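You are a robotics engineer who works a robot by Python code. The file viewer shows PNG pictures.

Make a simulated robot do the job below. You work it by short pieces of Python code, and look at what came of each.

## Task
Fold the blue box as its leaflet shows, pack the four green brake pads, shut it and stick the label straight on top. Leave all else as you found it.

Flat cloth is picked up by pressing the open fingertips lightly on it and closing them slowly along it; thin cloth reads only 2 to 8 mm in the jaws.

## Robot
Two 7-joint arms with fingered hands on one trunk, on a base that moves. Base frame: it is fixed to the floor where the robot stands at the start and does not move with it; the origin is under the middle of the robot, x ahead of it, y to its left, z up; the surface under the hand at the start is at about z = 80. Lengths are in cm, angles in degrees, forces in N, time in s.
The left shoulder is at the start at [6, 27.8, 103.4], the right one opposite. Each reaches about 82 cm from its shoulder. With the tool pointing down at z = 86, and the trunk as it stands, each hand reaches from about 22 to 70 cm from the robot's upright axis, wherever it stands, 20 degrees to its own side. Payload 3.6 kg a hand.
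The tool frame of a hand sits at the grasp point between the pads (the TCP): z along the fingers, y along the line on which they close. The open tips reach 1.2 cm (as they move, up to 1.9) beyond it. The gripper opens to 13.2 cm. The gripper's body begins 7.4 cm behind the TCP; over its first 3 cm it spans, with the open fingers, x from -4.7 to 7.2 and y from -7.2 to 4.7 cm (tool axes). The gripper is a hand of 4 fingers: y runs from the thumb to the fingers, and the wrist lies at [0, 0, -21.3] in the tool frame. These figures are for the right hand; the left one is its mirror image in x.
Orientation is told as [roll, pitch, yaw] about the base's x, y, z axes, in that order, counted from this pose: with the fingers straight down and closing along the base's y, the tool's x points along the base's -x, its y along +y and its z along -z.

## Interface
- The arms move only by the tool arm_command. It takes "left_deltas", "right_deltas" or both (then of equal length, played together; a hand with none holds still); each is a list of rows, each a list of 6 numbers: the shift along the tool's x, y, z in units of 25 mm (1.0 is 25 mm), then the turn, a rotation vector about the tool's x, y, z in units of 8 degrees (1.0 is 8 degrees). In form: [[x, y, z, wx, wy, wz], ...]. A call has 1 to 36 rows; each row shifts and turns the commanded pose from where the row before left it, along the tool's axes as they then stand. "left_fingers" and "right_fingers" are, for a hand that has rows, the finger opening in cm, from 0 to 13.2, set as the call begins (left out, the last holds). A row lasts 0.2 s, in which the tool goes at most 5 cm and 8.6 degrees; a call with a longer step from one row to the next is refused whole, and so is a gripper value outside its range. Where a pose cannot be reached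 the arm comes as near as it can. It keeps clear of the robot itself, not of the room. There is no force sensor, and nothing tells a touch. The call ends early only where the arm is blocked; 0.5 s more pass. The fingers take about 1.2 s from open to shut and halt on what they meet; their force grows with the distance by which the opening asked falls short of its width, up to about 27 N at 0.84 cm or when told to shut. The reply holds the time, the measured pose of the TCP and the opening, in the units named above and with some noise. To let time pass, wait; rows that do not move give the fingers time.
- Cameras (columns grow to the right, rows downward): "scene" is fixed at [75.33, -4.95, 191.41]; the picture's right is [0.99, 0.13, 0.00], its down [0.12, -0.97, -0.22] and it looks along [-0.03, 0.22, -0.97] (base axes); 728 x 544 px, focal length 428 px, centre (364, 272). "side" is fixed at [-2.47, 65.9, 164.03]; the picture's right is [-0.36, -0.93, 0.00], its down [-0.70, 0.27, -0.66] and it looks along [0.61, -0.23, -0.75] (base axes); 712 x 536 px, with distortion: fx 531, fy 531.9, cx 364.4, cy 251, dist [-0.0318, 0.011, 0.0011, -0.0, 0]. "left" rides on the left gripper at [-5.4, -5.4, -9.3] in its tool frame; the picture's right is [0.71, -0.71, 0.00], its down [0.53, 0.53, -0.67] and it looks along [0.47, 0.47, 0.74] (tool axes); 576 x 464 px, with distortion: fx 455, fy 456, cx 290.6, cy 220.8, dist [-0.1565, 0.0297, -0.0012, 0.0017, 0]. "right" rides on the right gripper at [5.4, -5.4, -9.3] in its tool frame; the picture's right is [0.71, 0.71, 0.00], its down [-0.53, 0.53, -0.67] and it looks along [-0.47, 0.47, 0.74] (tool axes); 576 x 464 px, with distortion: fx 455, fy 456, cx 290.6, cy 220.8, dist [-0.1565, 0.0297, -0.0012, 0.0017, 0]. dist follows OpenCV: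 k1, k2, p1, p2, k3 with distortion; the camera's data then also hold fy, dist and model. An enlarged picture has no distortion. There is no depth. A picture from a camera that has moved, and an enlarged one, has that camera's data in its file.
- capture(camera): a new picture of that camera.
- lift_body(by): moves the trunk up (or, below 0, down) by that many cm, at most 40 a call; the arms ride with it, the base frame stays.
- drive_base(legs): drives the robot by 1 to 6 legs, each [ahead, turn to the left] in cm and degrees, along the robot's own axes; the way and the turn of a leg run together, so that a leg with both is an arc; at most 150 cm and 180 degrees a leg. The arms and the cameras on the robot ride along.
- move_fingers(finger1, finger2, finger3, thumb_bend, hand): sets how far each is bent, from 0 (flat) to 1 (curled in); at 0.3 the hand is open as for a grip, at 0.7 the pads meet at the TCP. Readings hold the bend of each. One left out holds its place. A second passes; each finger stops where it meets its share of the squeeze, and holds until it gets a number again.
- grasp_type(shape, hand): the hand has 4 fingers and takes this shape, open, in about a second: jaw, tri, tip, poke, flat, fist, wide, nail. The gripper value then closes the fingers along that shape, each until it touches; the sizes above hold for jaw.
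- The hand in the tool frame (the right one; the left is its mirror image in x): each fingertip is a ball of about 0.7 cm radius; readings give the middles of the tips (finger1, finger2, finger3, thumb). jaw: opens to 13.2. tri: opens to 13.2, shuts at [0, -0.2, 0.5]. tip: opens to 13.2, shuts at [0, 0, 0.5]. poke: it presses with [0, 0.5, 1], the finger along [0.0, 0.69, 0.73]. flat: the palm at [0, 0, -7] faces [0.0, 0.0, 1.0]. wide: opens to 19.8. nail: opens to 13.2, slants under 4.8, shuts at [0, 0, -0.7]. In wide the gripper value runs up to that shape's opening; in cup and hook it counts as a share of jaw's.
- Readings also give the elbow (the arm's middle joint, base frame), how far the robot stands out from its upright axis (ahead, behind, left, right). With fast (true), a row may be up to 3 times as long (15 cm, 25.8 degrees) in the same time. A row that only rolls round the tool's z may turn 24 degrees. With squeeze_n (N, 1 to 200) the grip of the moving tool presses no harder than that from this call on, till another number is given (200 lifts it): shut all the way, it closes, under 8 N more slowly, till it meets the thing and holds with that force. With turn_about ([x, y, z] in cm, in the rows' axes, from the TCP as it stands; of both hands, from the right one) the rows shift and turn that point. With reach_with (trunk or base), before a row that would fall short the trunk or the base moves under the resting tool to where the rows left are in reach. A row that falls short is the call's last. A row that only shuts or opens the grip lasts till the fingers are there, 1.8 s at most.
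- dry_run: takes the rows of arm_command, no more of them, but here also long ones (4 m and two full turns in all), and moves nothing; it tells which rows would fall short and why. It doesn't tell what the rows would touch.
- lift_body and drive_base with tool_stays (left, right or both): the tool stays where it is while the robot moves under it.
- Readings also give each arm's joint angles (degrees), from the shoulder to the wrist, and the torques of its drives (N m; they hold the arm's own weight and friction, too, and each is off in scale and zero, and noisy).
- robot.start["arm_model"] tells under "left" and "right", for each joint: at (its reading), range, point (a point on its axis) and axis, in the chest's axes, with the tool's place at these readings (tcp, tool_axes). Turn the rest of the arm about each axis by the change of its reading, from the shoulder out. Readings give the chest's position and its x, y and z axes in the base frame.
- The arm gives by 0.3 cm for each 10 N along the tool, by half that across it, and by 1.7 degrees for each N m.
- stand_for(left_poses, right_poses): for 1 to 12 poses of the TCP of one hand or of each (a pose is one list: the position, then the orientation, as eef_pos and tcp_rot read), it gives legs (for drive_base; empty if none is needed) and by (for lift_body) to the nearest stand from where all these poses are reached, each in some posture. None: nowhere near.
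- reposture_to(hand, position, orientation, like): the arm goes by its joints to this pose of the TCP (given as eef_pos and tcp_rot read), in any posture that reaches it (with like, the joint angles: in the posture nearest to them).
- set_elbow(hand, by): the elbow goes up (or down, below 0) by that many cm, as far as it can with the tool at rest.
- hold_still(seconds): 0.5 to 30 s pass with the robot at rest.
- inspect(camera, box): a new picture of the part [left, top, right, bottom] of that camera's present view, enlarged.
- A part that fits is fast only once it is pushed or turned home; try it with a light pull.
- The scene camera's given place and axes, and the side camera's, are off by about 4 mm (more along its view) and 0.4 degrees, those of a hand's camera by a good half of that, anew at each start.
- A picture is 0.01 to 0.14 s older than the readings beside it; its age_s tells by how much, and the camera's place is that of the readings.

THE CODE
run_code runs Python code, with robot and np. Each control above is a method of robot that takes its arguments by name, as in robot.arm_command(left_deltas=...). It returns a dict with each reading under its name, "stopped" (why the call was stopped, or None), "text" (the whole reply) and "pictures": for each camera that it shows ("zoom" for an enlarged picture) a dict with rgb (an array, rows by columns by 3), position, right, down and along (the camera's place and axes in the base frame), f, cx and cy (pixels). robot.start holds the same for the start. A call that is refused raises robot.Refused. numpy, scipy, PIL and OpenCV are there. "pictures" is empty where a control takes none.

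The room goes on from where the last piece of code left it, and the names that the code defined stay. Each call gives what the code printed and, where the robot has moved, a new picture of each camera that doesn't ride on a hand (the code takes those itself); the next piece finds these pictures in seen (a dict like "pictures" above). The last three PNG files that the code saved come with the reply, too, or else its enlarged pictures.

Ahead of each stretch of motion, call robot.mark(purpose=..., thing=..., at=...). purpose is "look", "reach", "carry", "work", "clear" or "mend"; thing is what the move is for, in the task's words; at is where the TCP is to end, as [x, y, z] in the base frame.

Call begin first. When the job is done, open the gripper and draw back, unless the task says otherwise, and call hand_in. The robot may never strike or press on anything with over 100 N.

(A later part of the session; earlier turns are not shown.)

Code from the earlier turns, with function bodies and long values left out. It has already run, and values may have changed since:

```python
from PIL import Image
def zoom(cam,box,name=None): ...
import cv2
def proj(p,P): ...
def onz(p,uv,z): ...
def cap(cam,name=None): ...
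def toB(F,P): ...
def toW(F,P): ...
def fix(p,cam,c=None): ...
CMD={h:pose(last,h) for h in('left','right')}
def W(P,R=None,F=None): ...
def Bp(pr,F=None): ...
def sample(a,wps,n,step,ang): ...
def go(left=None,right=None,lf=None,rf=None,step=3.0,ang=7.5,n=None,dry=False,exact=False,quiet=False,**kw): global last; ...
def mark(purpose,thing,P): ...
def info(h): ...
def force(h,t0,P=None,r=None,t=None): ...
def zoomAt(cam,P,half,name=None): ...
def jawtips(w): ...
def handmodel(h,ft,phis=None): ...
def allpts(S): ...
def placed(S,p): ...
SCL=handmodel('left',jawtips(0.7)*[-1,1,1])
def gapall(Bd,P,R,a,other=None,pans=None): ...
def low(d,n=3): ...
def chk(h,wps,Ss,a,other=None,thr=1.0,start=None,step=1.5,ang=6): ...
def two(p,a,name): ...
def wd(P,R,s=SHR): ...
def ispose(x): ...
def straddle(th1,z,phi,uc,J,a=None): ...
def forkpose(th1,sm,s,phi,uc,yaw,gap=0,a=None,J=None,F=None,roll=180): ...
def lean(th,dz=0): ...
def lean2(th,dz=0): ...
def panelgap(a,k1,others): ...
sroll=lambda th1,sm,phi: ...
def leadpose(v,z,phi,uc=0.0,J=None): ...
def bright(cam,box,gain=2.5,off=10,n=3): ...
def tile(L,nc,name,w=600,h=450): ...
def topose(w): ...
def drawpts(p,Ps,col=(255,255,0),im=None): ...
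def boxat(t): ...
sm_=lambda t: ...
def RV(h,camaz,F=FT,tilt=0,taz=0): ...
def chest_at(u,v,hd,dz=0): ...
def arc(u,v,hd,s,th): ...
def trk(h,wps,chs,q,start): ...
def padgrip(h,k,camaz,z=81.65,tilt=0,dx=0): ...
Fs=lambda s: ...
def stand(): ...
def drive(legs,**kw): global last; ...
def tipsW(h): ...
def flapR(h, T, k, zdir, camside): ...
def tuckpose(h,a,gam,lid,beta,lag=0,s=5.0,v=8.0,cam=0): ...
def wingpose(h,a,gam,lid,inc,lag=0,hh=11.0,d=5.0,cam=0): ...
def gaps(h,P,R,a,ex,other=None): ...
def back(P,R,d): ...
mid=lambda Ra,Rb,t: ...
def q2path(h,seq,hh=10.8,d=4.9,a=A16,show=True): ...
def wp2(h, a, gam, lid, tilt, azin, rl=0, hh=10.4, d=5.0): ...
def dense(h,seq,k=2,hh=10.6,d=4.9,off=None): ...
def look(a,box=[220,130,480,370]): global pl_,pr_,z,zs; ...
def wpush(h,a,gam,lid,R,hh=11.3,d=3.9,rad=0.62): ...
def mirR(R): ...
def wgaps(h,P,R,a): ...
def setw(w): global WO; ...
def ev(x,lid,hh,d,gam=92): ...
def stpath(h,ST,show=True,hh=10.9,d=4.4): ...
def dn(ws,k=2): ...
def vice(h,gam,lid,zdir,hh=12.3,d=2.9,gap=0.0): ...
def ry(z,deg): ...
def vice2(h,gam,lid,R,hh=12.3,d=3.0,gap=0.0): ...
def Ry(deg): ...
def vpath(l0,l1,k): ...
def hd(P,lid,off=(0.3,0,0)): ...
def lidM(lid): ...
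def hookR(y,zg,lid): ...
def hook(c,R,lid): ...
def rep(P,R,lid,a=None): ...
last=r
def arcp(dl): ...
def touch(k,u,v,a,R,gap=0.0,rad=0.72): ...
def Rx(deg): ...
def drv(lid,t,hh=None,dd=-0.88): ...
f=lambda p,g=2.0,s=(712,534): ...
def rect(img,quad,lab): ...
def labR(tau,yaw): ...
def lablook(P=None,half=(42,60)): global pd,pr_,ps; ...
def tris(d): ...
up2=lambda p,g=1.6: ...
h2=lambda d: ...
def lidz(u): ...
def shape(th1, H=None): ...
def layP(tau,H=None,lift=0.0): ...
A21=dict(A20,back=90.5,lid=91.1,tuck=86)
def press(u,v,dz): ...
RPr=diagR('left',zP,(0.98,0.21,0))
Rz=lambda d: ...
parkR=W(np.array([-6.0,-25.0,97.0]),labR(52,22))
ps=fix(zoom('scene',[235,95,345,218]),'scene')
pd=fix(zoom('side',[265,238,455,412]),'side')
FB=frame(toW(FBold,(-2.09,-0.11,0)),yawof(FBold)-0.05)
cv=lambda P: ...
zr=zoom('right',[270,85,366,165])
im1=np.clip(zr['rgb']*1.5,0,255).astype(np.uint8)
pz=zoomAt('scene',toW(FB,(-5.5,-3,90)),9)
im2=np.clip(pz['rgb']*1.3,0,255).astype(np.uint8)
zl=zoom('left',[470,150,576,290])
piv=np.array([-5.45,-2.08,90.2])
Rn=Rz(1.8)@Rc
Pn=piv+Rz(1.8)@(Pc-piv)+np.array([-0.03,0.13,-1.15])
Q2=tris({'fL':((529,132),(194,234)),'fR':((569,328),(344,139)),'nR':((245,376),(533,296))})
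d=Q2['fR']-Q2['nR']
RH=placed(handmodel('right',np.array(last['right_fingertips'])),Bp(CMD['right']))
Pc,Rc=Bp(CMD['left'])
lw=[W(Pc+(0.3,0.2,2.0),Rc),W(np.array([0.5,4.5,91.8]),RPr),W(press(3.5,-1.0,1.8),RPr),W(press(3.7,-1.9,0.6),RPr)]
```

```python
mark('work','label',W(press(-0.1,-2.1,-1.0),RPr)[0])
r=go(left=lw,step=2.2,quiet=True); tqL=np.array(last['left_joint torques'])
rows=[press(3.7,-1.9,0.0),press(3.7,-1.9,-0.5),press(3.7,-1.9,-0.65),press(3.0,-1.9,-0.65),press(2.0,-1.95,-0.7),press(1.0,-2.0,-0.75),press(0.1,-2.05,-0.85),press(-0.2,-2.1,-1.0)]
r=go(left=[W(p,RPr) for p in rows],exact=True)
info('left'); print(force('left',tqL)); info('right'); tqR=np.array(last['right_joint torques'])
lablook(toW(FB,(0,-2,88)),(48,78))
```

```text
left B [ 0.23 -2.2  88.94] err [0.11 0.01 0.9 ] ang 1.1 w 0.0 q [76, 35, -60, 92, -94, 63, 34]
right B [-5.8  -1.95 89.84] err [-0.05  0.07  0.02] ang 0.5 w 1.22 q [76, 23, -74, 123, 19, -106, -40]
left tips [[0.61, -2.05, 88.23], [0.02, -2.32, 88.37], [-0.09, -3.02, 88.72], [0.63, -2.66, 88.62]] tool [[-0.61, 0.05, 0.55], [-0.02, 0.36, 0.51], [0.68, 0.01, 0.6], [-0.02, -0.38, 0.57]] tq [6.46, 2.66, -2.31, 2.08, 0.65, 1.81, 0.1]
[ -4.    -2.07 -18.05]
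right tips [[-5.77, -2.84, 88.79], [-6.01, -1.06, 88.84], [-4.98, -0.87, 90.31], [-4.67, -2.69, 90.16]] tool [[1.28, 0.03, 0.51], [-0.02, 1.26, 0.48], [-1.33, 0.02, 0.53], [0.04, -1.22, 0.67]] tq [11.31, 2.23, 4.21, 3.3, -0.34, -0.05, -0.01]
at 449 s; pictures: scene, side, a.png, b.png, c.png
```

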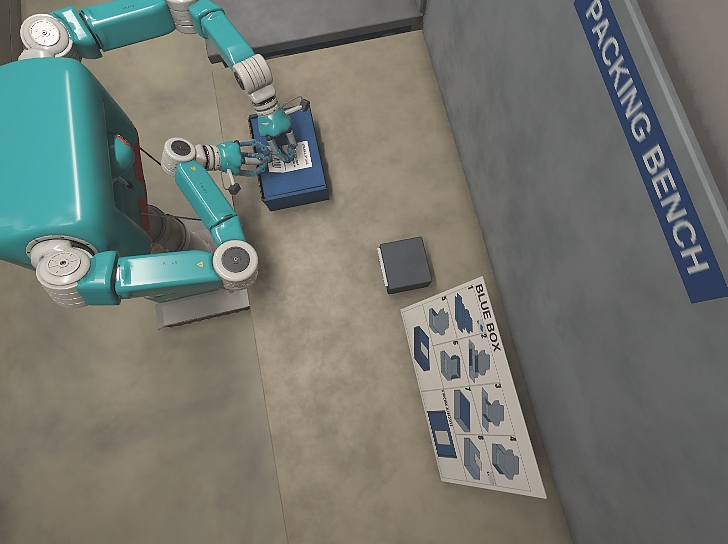

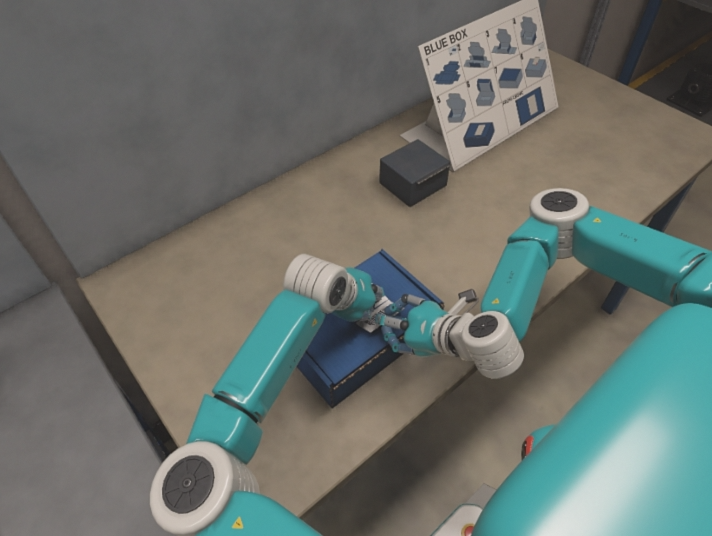

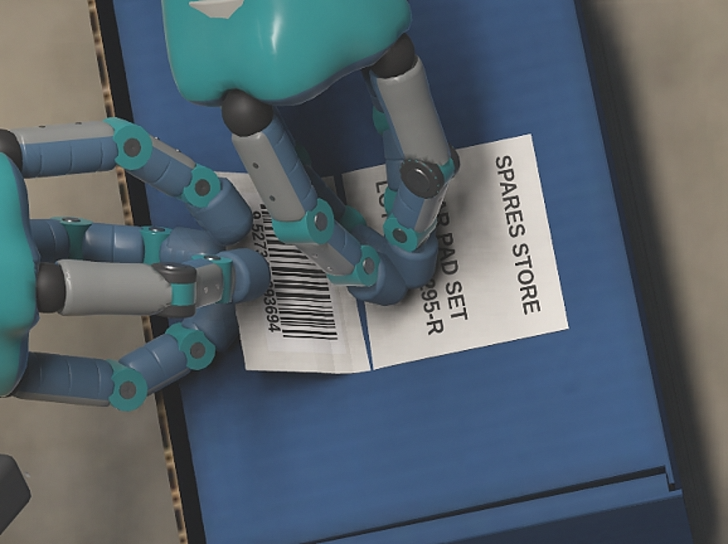

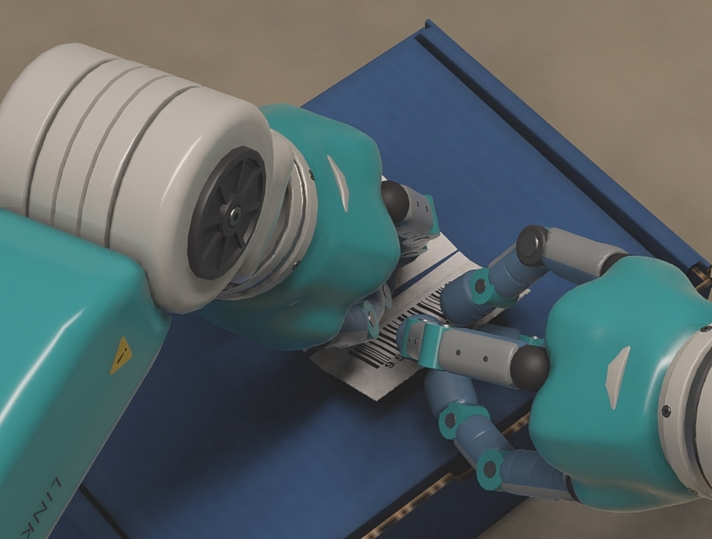

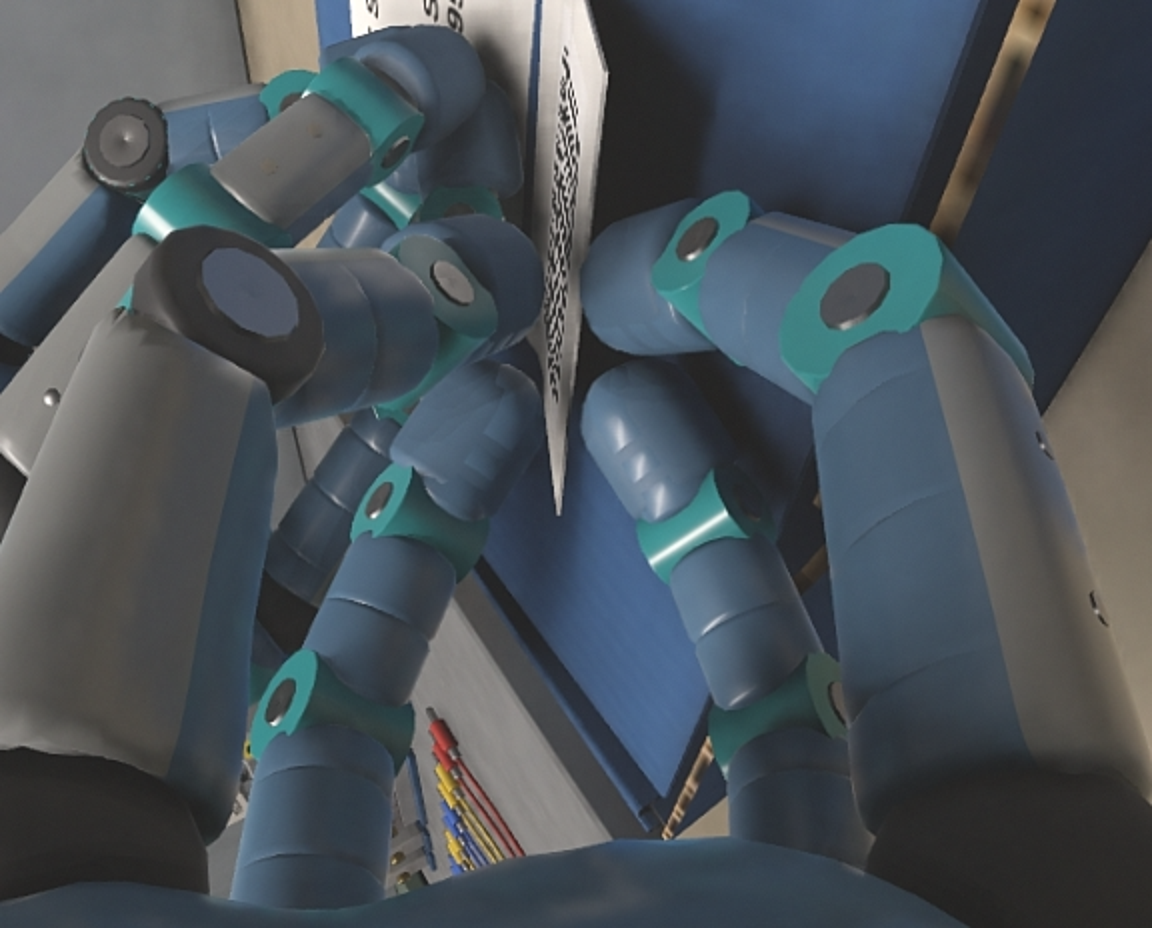

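```python
Pc,Rc=Bp(CMD['right'])
rw=[W(Pc+(-0.4,0,0.05),Rc),W(Pc+(-0.9,0,0.15),Rc),W(Pc+(-1.5,0,0.35),Rc),W(Pc+(-2.2,-0.2,0.7),Rc)]
mark('clear','label',parkR[0])
r=go(right=rw,exact=True)
info('right'); lablook(toW(FB,(0,-2,88)),(48,78))
```

```text
left B [ 0.23 -2.19 88.94] err [0.11 0.02 0.9 ] ang 1.1 w 0.0 q [76, 35, -60, 92, -94, 63, 34]
right B [-8.06 -2.11 90.49] err [-0.12  0.1  -0.03] ang 0.4 w 1.22 q [76, 22, -74, 126, 19, -110, -39]
right tips [[-8.03, -3.0, 89.44], [-8.27, -1.22, 89.49], [-7.25, -1.03, 90.97], [-6.93, -2.85, 90.81]] tool [[1.28, 0.03, 0.51], [-0.02, 1.26, 0.48], [-1.33, 0.02, 0.53], [0.04, -1.22, 0.67]] tq [10.84, 1.6, 4.15, 2.97, -0.39, -0.09, -0.02]
at 450 s; pictures: scene, side, a.png, b.png, c.png
```

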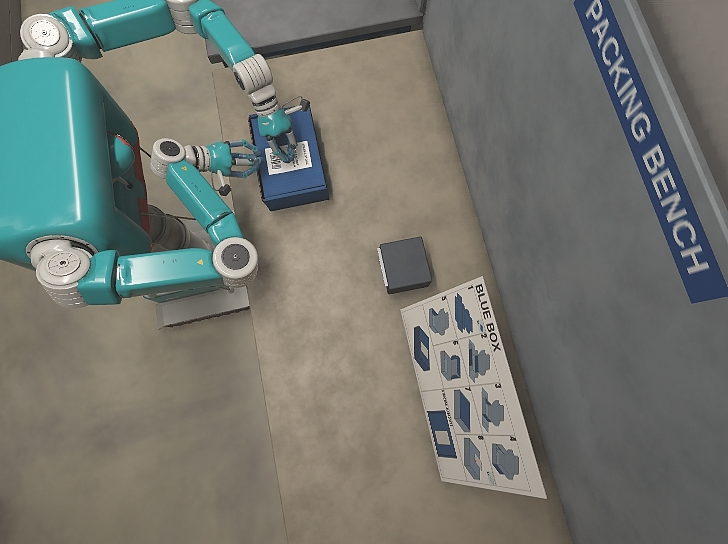

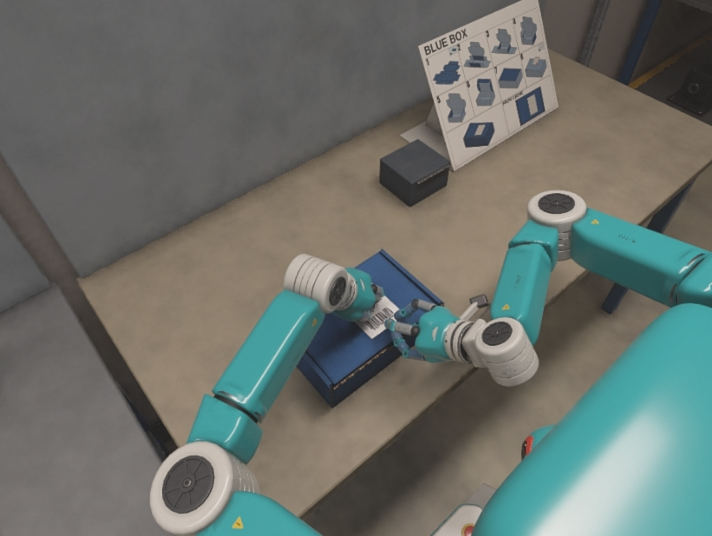

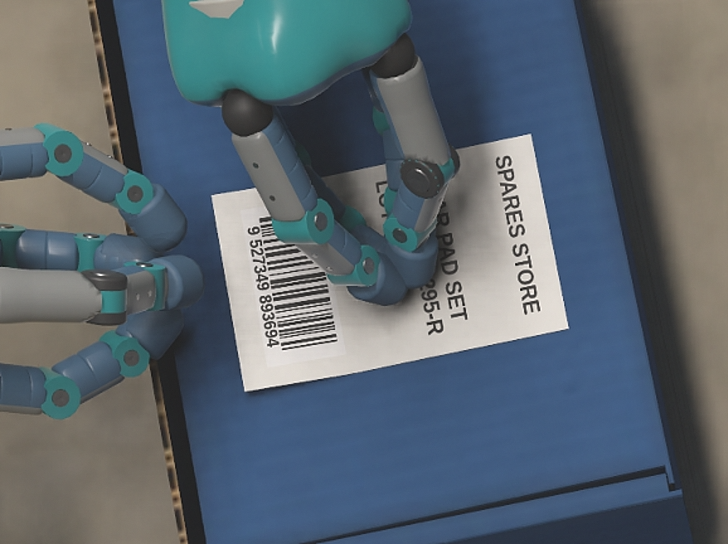

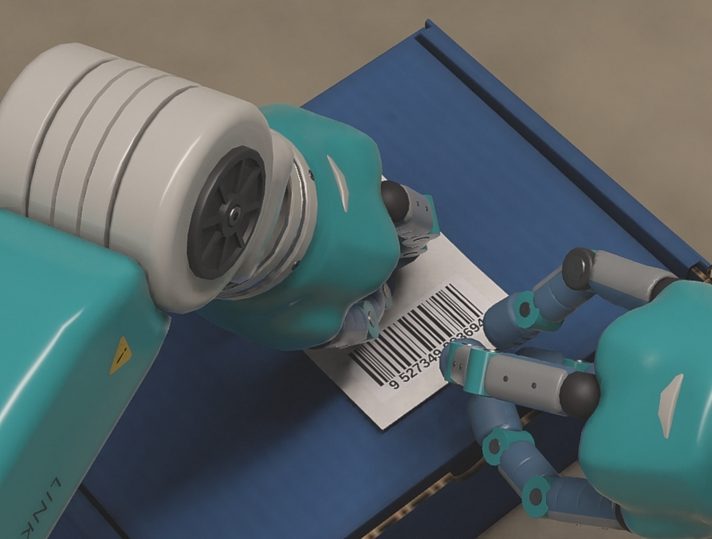

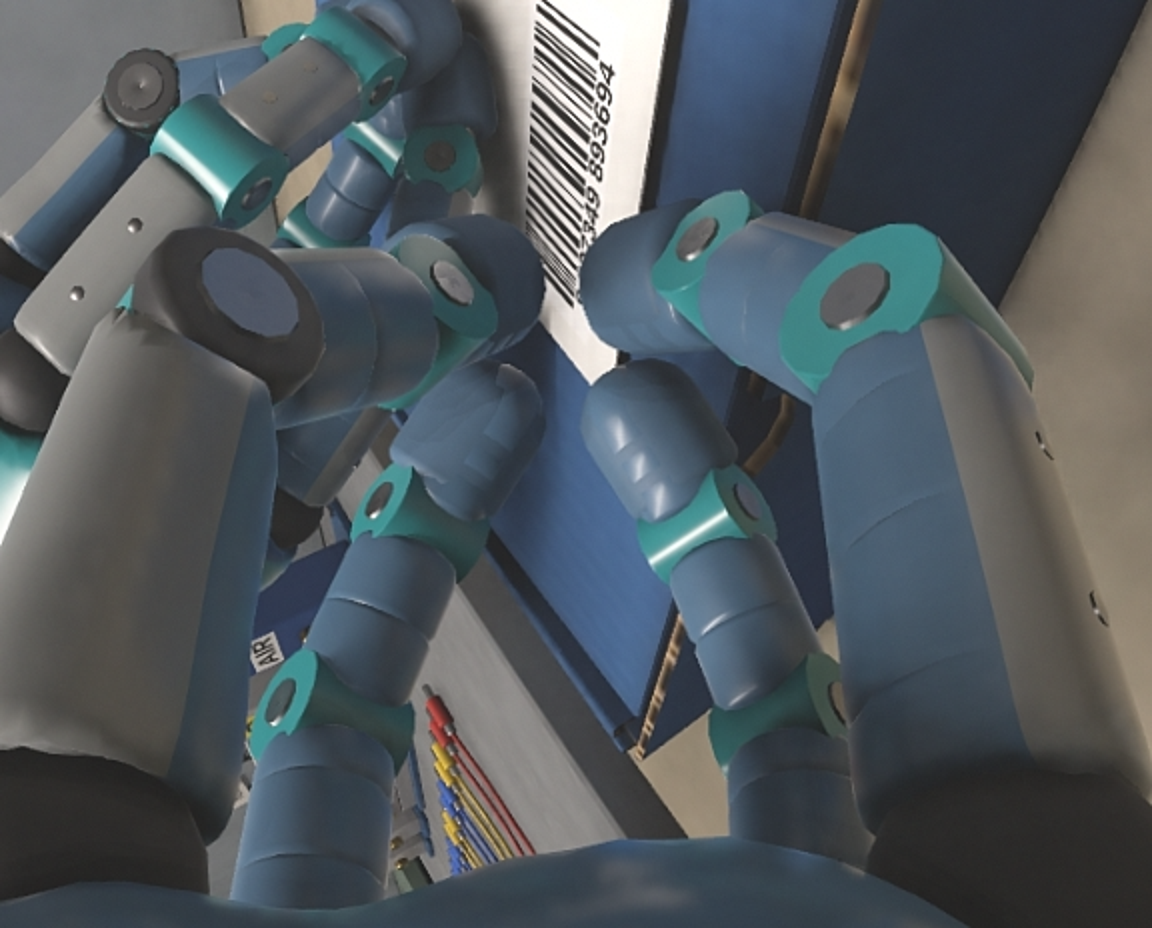

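```python
parkR=W(np.array([-4.0,-25.0,98.0]),labR(52,22))
wR=[W(np.array([-8.6,-5.0,92.8]),labR(37,8)),W(np.array([-6.5,-13,96.0]),labR(43,15)),parkR]
rowsR=sample(CMD['right'],wR,12,2.6,7)
pl=[(-0.2,-2.1,-0.95),(-0.2,-2.1,-0.9),(-0.3,-2.1,-0.85),(-0.8,-2.1,-0.8),(-1.6,-2.05,-0.75),(-2.5,-2.0,-0.75),(-3.3,-2.0,-0.8),(-3.9,-2.0,-0.8),(-4.2,-2.0,-0.8),(-4.2,-2.0,-0.8),(-4.2,-2.0,-0.8),(-4.2,-2.0,-0.8)]
rowsL=[W(press(*p),RPr) for p in pl]
S6=handmodel('right',jawtips(5)); S1_=handmodel('right',jawtips(1.3))
for i,(a_,b_) in enumerate(zip(rowsL,rowsR)):
    print(i,low(gapall(allpts(S1_ if i<3 else S6),*Bp(b_),A21,placed(SCL,Bp(a_))),2),end='; ')
r=go(left=rowsL,right=rowsR,exact=True,dry=True)
if 'every row' in r['text']:
    mark('work','label',rowsL[-1][0])
    r=go(left=rowsL[:3],right=rowsR[:3],exact=True,quiet=True)
    r=go(left=rowsL[3:],right=rowsR[3:],exact=True,rf=5)
    info('left'); print(force('left',tqL))
    lablook(toW(FB,(0,-2,88)),(48,78))
```

```text
0 [(2.43, 'front'), (2.75, 'lid')]; 1 [(3.61, 'front'), (3.93, 'lid')]; 2 [(4.37, 'front'), (4.41, 'hand')]; 3 [(3.93, 'brR'), (3.93, 'inR')]; 4 [(4.78, 'brR'), (4.78, 'sideR')]; 5 [(5.54, 'brR'), (5.54, 'inR')]; 6 [(5.88, 'brR'), (5.88, 'sideR')]; 7 [(6.67, 'brR'), (6.67, 'sideR')]; 8 [(7.91, 'brR'), (7.91, 'sideR')]; 9 [(9.43, 'brR'), (9.43, 'sideR')]; 10 [(11.13, 'brR'), (11.13, 'sideR')]; 11 [(12.94, 'brR'), (12.94, 'sideR')]; 12 rows; every row is in reach
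left fingertips at the last pose, as now bent (base frame): [[44.5, 45.0, 87.4], [44.0, 44.6, 87.5], [44.2, 43.9, 87.8], [44.7, 44.5, 87.8]]
right fingertips at the last pose, as now bent (base frame): [[52.0, 22.2, 97.0], [50.8, 23.6, 97.0], [51.9, 24.6, 98.2], [53.1, 23.2, 98.1]]
left B [-3.75 -2.19 88.75] err [ 0.12 -0.08  0.62] ang 0.9 w 0.0 q [75, 38, -61, 102, -98, 63, 42]
right B [ -4.03 -25.    97.96] err [-0.03 -0.   -0.04] ang 0.4 w 5.02 q [72, 81, -52, 134, 72, -69, -81]
left tips [[-3.37, -2.04, 88.04], [-3.97, -2.31, 88.18], [-4.07, -3.01, 88.53], [-3.36, -2.65, 88.43]] tool [[-0.61, 0.05, 0.55], [-0.02, 0.36, 0.51], [0.68, 0.01, 0.6], [-0.02, -0.38, 0.57]] tq [7.34, 3.23, -0.41, 1.74, 0.55, 1.54, 0.1]
[ -2.52  -1.66 -16.53]
at 454 s; pictures: scene, side, a.png, b.png, c.png
```

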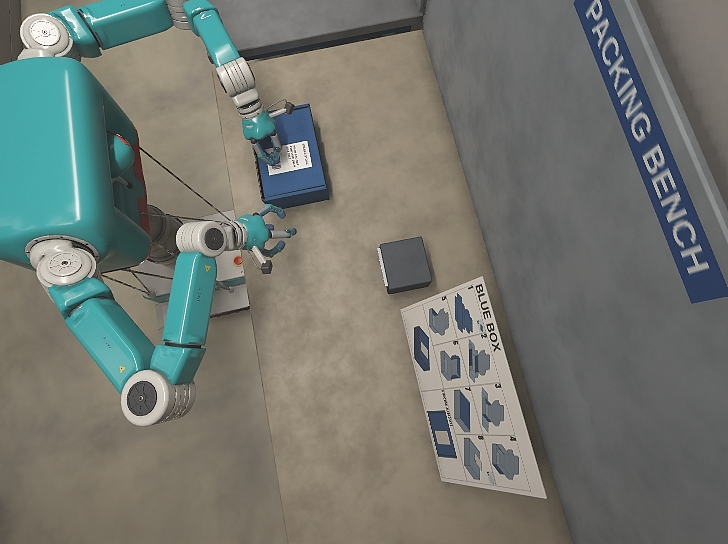

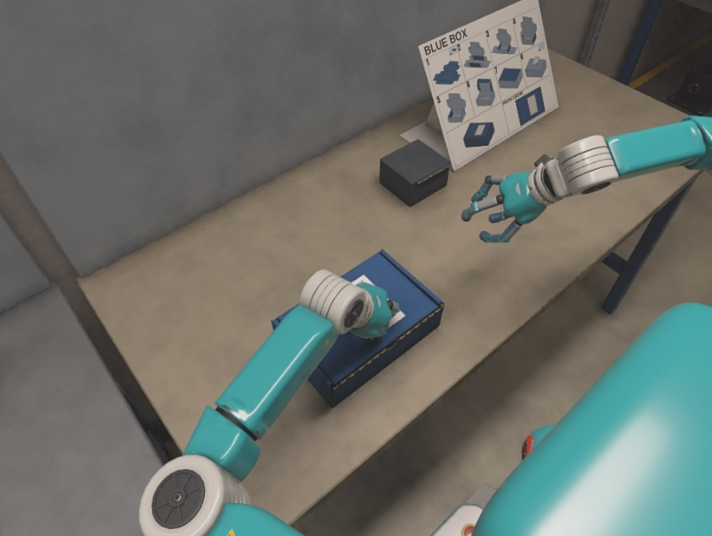

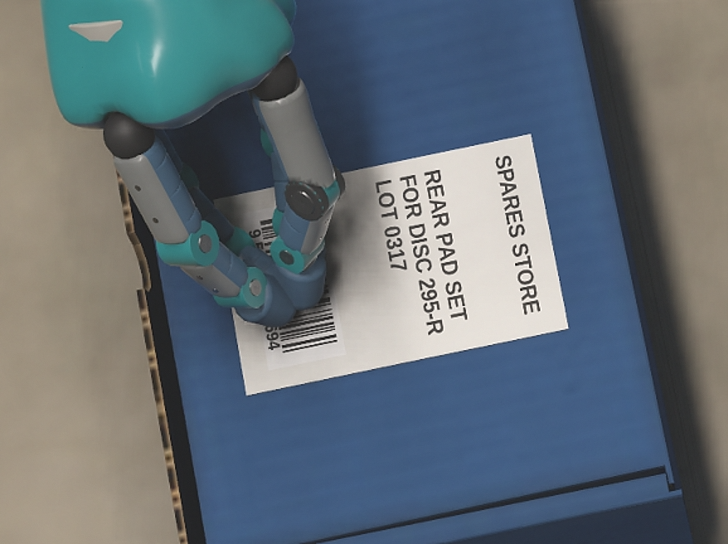

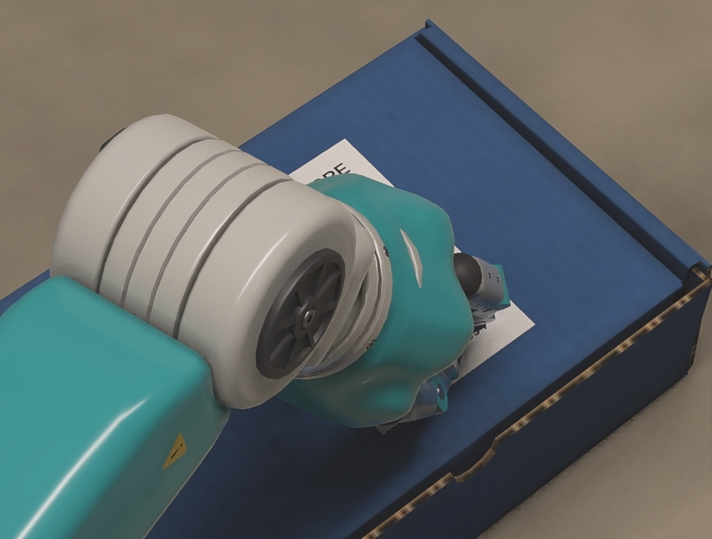

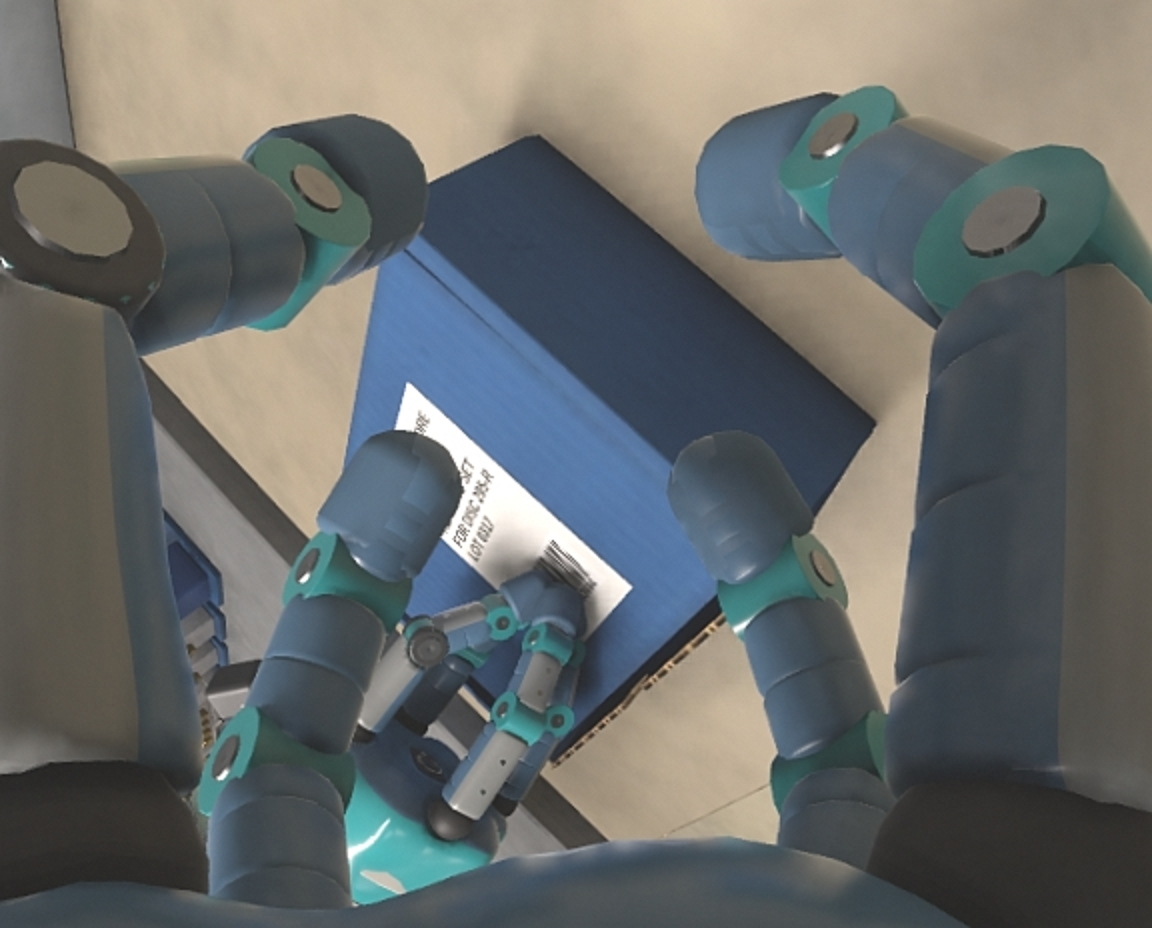

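```python
Pc,Rc=Bp(CMD['left']); parkL=W(np.array([-2.0,22.0,99.0]),RPr)
mark('clear','label',parkL[0])
r=go(left=[W(Pc+(0,0,0.8),Rc),W(Pc+(0,0.1,1.7),Rc),W(Pc+(0.1,0.8,3.6),Rc)],exact=True)
lablook(toW(FB,(0,-2,88)),(48,78))
zr=zoom('right',[180,170,340,340]); up2(zr,1.0).save('c.png')
```

```text
left B [-3.83 -1.47 91.57] err [-0.05 -0.16 -0.16] ang 0.1 w 0.0 q [77, 40, -59, 102, -94, 66, 42]
right B [ -4.03 -24.97  97.97] err [-0.03  0.03 -0.03] ang 0.5 w 5.02 q [73, 81, -52, 134, 72, -70, -81]
at 455 s; pictures: scene, side, a.png, b.png, c.png
```

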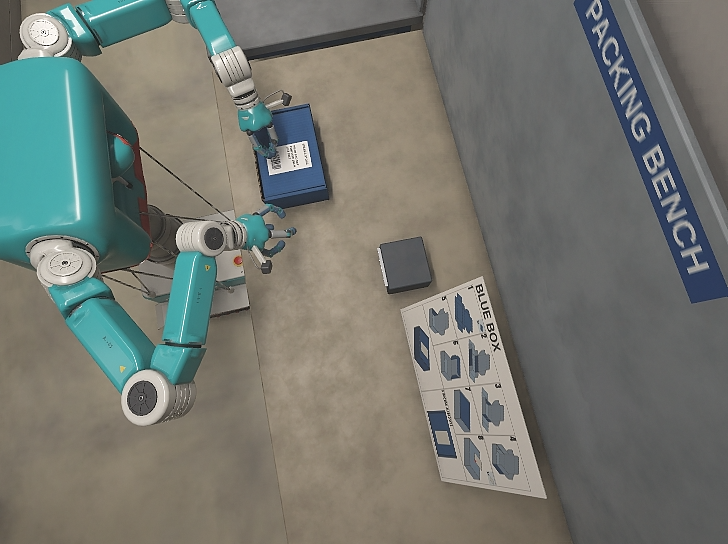

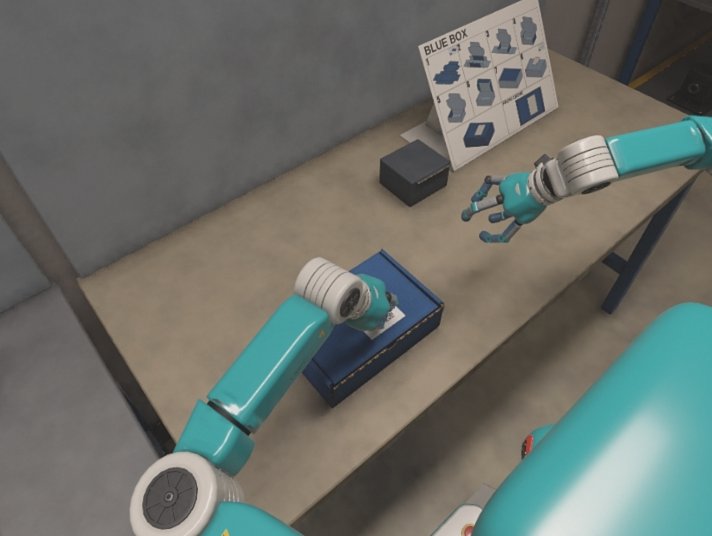

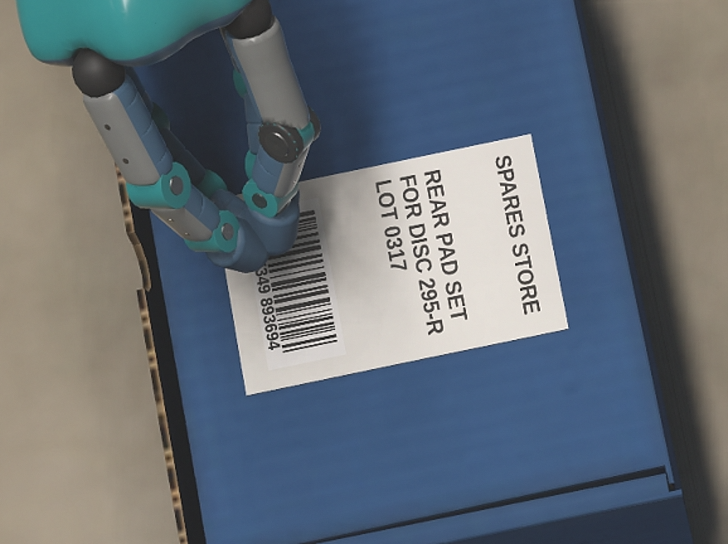

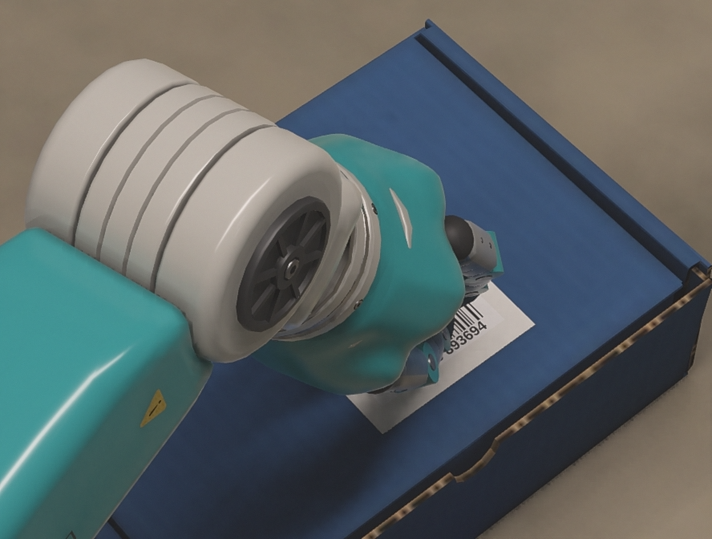

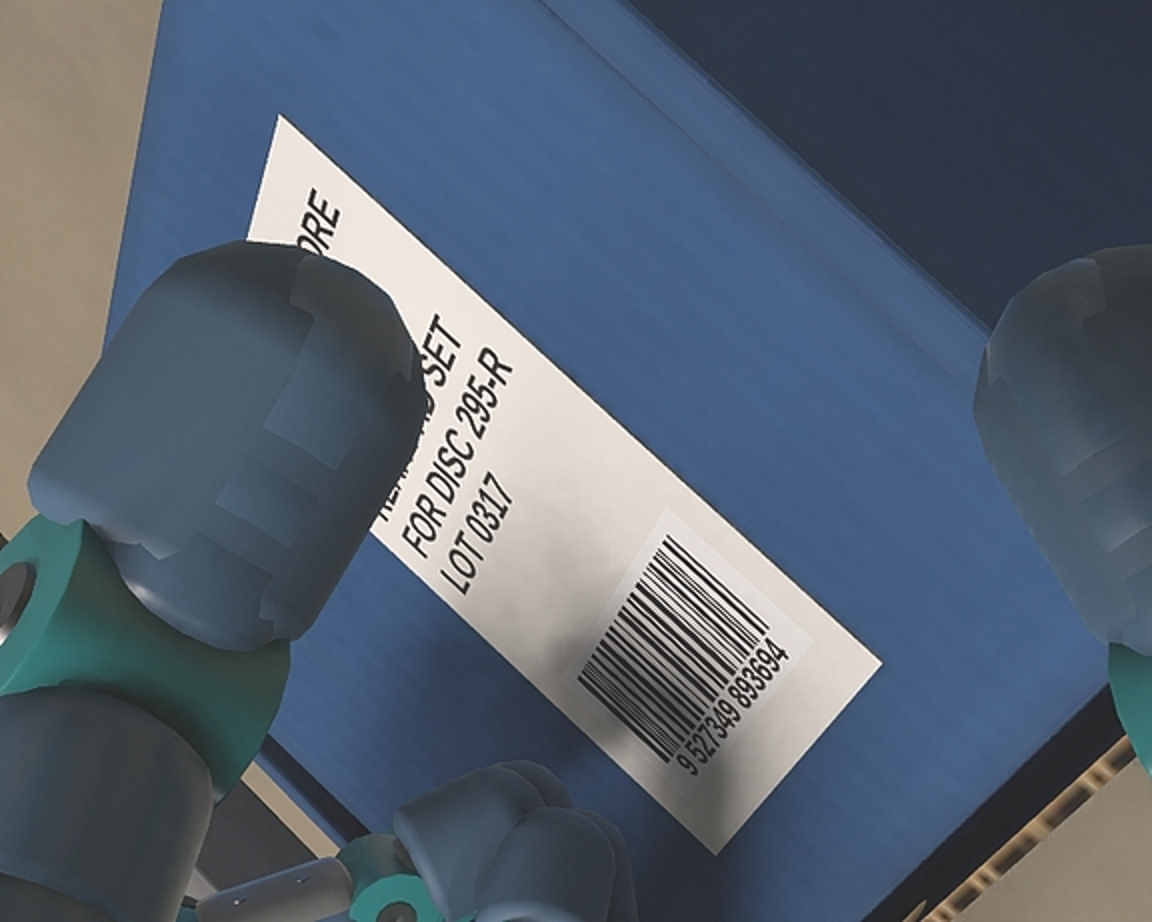

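```python
lw=[W(np.array([-3.3,5.0,95.5]),RPr),parkL]
r=go(left=lw,dry=True)
if 'every row' in r['text']:
    mark('clear','label',parkL[0]); r=go(left=lw,lf=5,step=3.0)
ps=fix(zoom('scene',[235,95,345,218]),'scene'); pd=fix(zoom('side',[265,238,455,412]),'side')
up2(ps,1.15).save('a.png'); up2(pd,1.15).save('b.png')
pl_=cap('left'); pr_=cap('right'); Image.fromarray(np.hstack([pl_['rgb'],pr_['rgb']])).save('c.png')
```

```text
9 rows; every row is in reach
left fingertips at the last pose, as now bent (base frame): [[38.3, 68.4, 98.4], [37.8, 67.9, 98.5], [38.0, 67.3, 98.8], [38.5, 67.8, 98.8]]
left B [-1.93 22.11 99.15] err [0.07 0.11 0.15] ang 0.2 w 4.92 q [68, 70, -42, 101, -69, 78, 12]
right B [ -4.04 -24.98  97.94] err [-0.04  0.02 -0.06] ang 0.5 w 5.02 q [72, 81, -52, 134, 72, -70, -81]
at 457 s; pictures: scene, side, a.png, b.png, c.png
```

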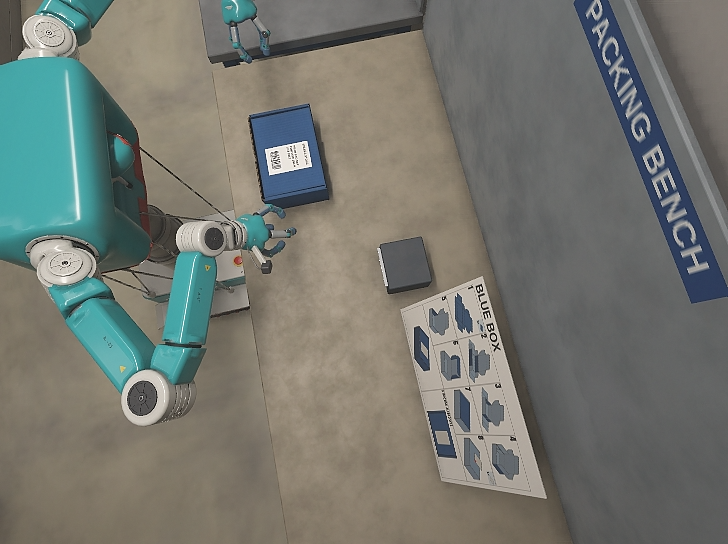

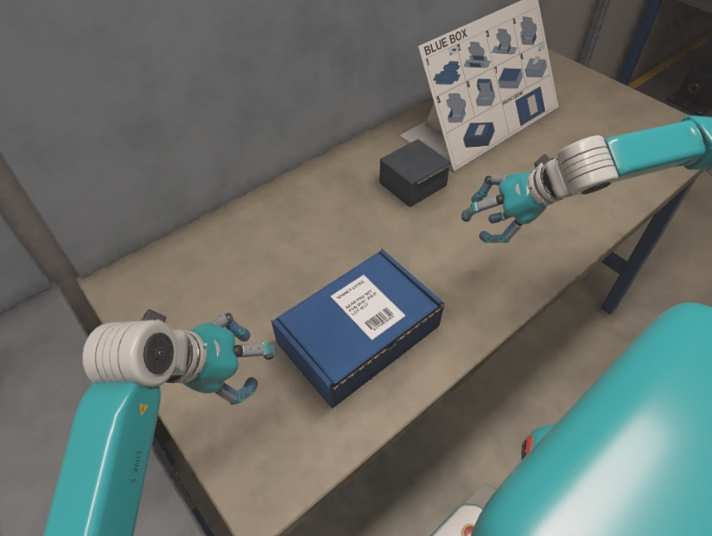

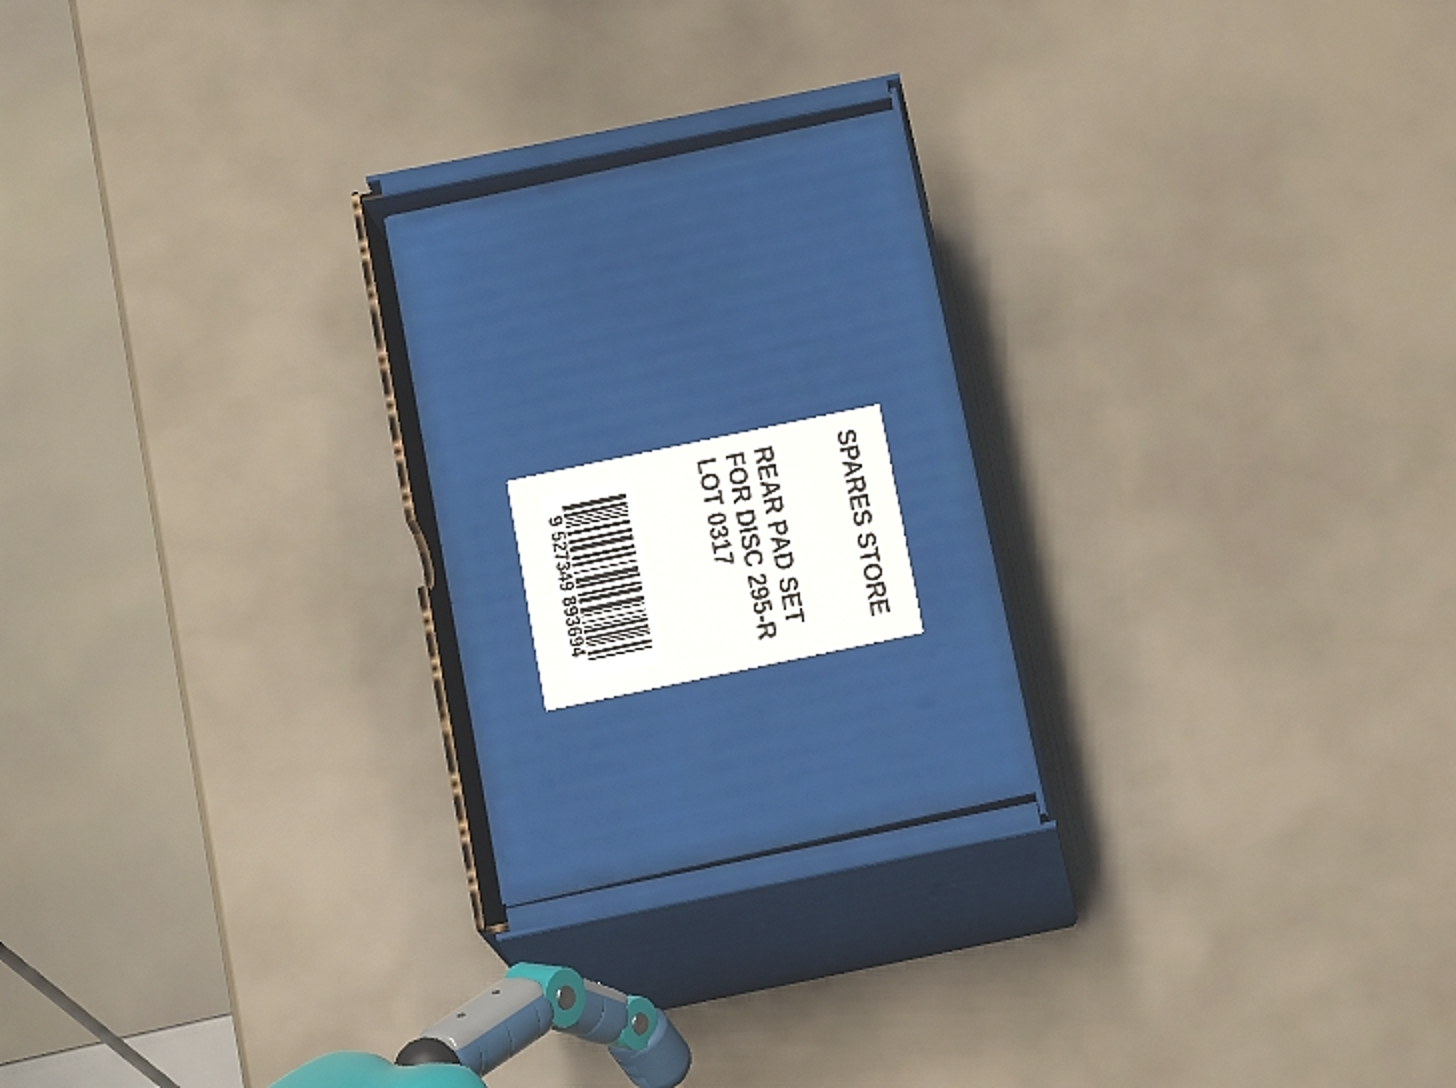

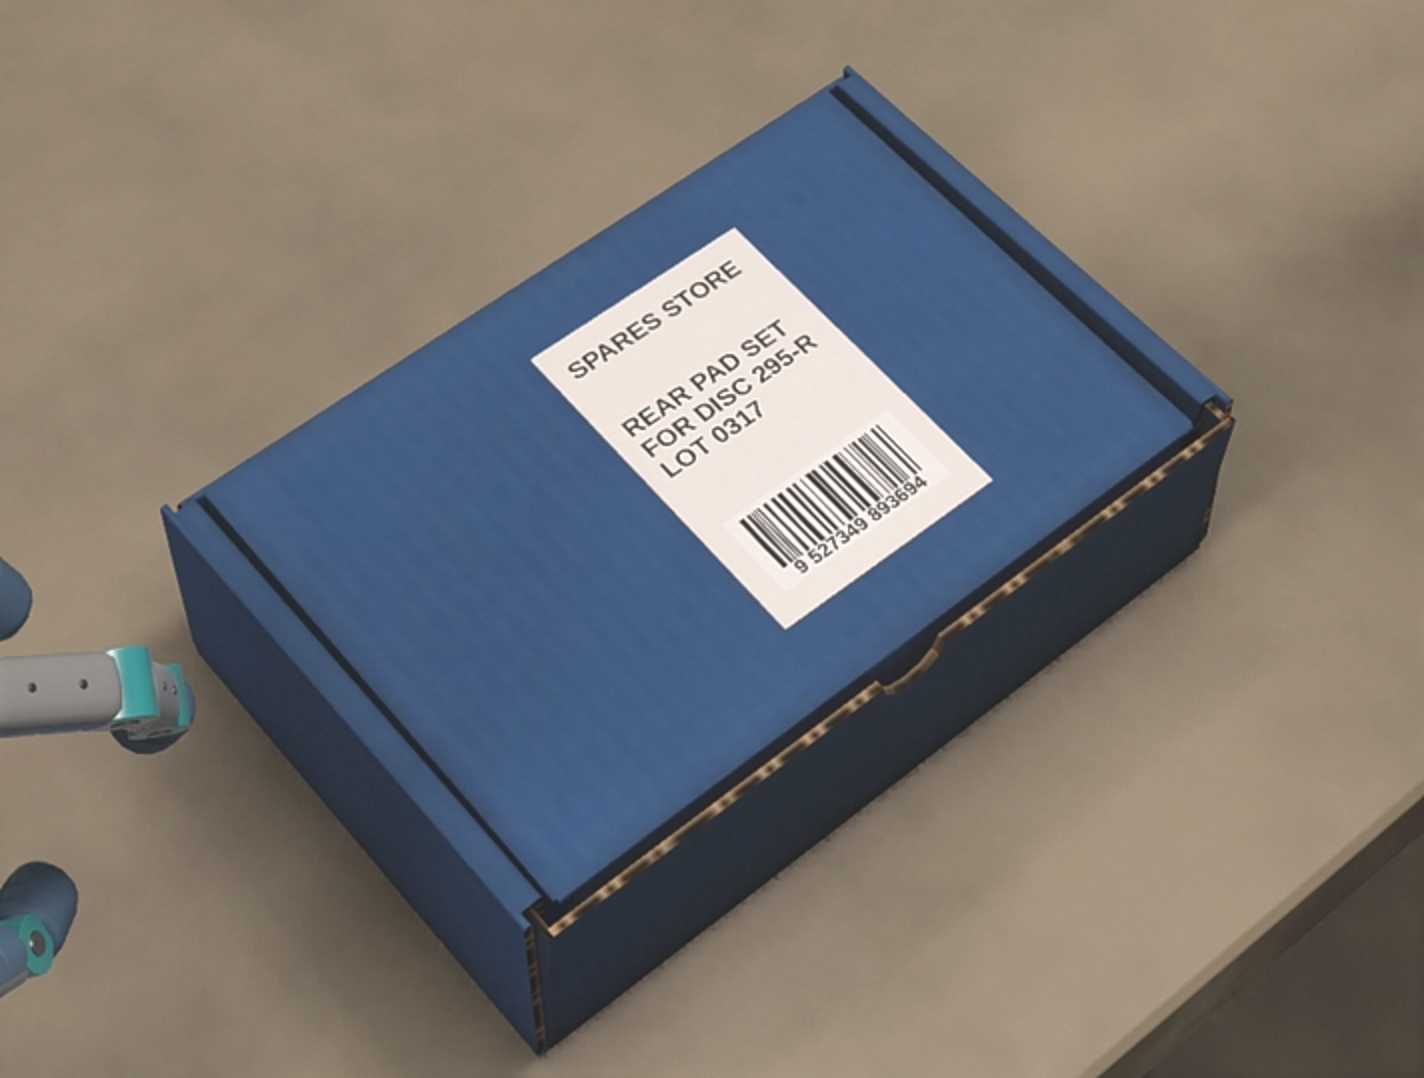

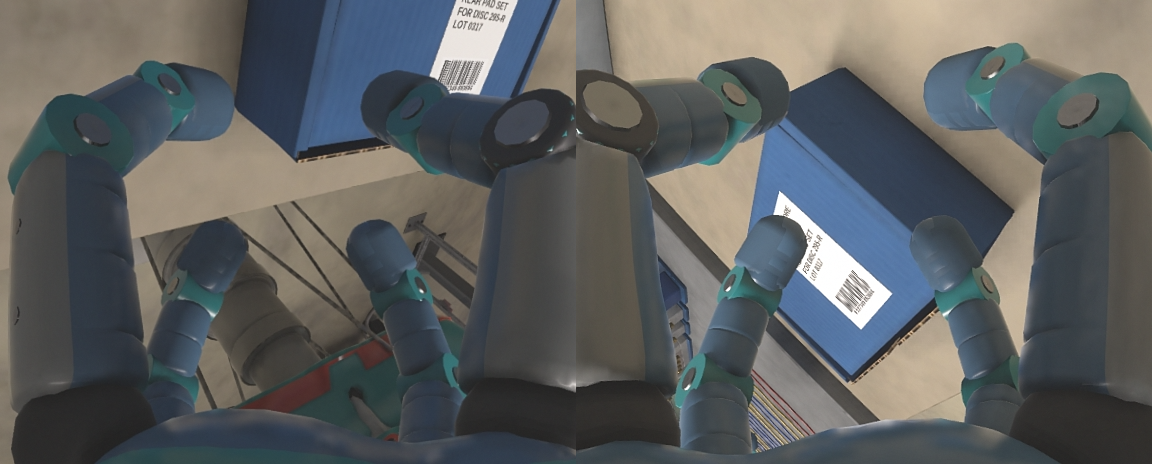

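```python
Q=tris(h2({'fL':((880,404),(530,358)),'fR':((923,632),(735,227)),'nR':((546,711),(993,480)),'nL':((507,480),(785,630)),'lbL':((892,109),(208,496)),'lbR':((1036,793),(829,91)),'lfR':((503,905),(1193,424)),'lfL':((385,217),(556,901))}))
cl=sum(Q[k] for k in('fL','fR','nR','nL'))/4; cd=sum(Q[k] for k in('lbL','lbR','lfR','lfL'))/4
yw=lambda a,b,c,d:np.degrees(np.arctan2(*(Q[a]+Q[b]-Q[c]-Q[d])[1::-1]))
print('label-lid',cl-cd,'yaw label',yw('fL','fR','nL','nR'),'lid',yw('lbL','lbR','lfL','lfR'))
s0=robot.start['pictures']['scene']['rgb']; Image.fromarray(np.hstack([s0,robot.capture(camera='scene')['pictures']['scene']['rgb']])).save('a.png')
s0=robot.start['pictures']['side']['rgb']; Image.fromarray(np.hstack([s0,robot.capture(camera='side')['pictures']['side']['rgb']])).save('b.png')
```

```text
fL [ 5.62  1.73 87.87] [0.02, 0.02]
fR [ 5.48 -5.82 87.88] [0.0, 0.0]
nR [-5.82 -5.67 87.47] [0.01, 0.01]
nL [-5.72  1.92 87.47] [0.01, 0.01]
lbL [ 7.78 11.4  87.77] [0.02, 0.02]
lbR [  7.73 -11.5   87.81] [0.01, 0.01]
lfR [ -8.06 -11.35  87.36] [0.02, 0.02]
lfL [-7.91 11.5  87.3 ] [0.03, 0.03]
label-lid [ 0.01 -1.97  0.11] yaw label -0.8758883854744187 lid -0.4477610905586519
at 457 s; pictures: a.png, b.png
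```

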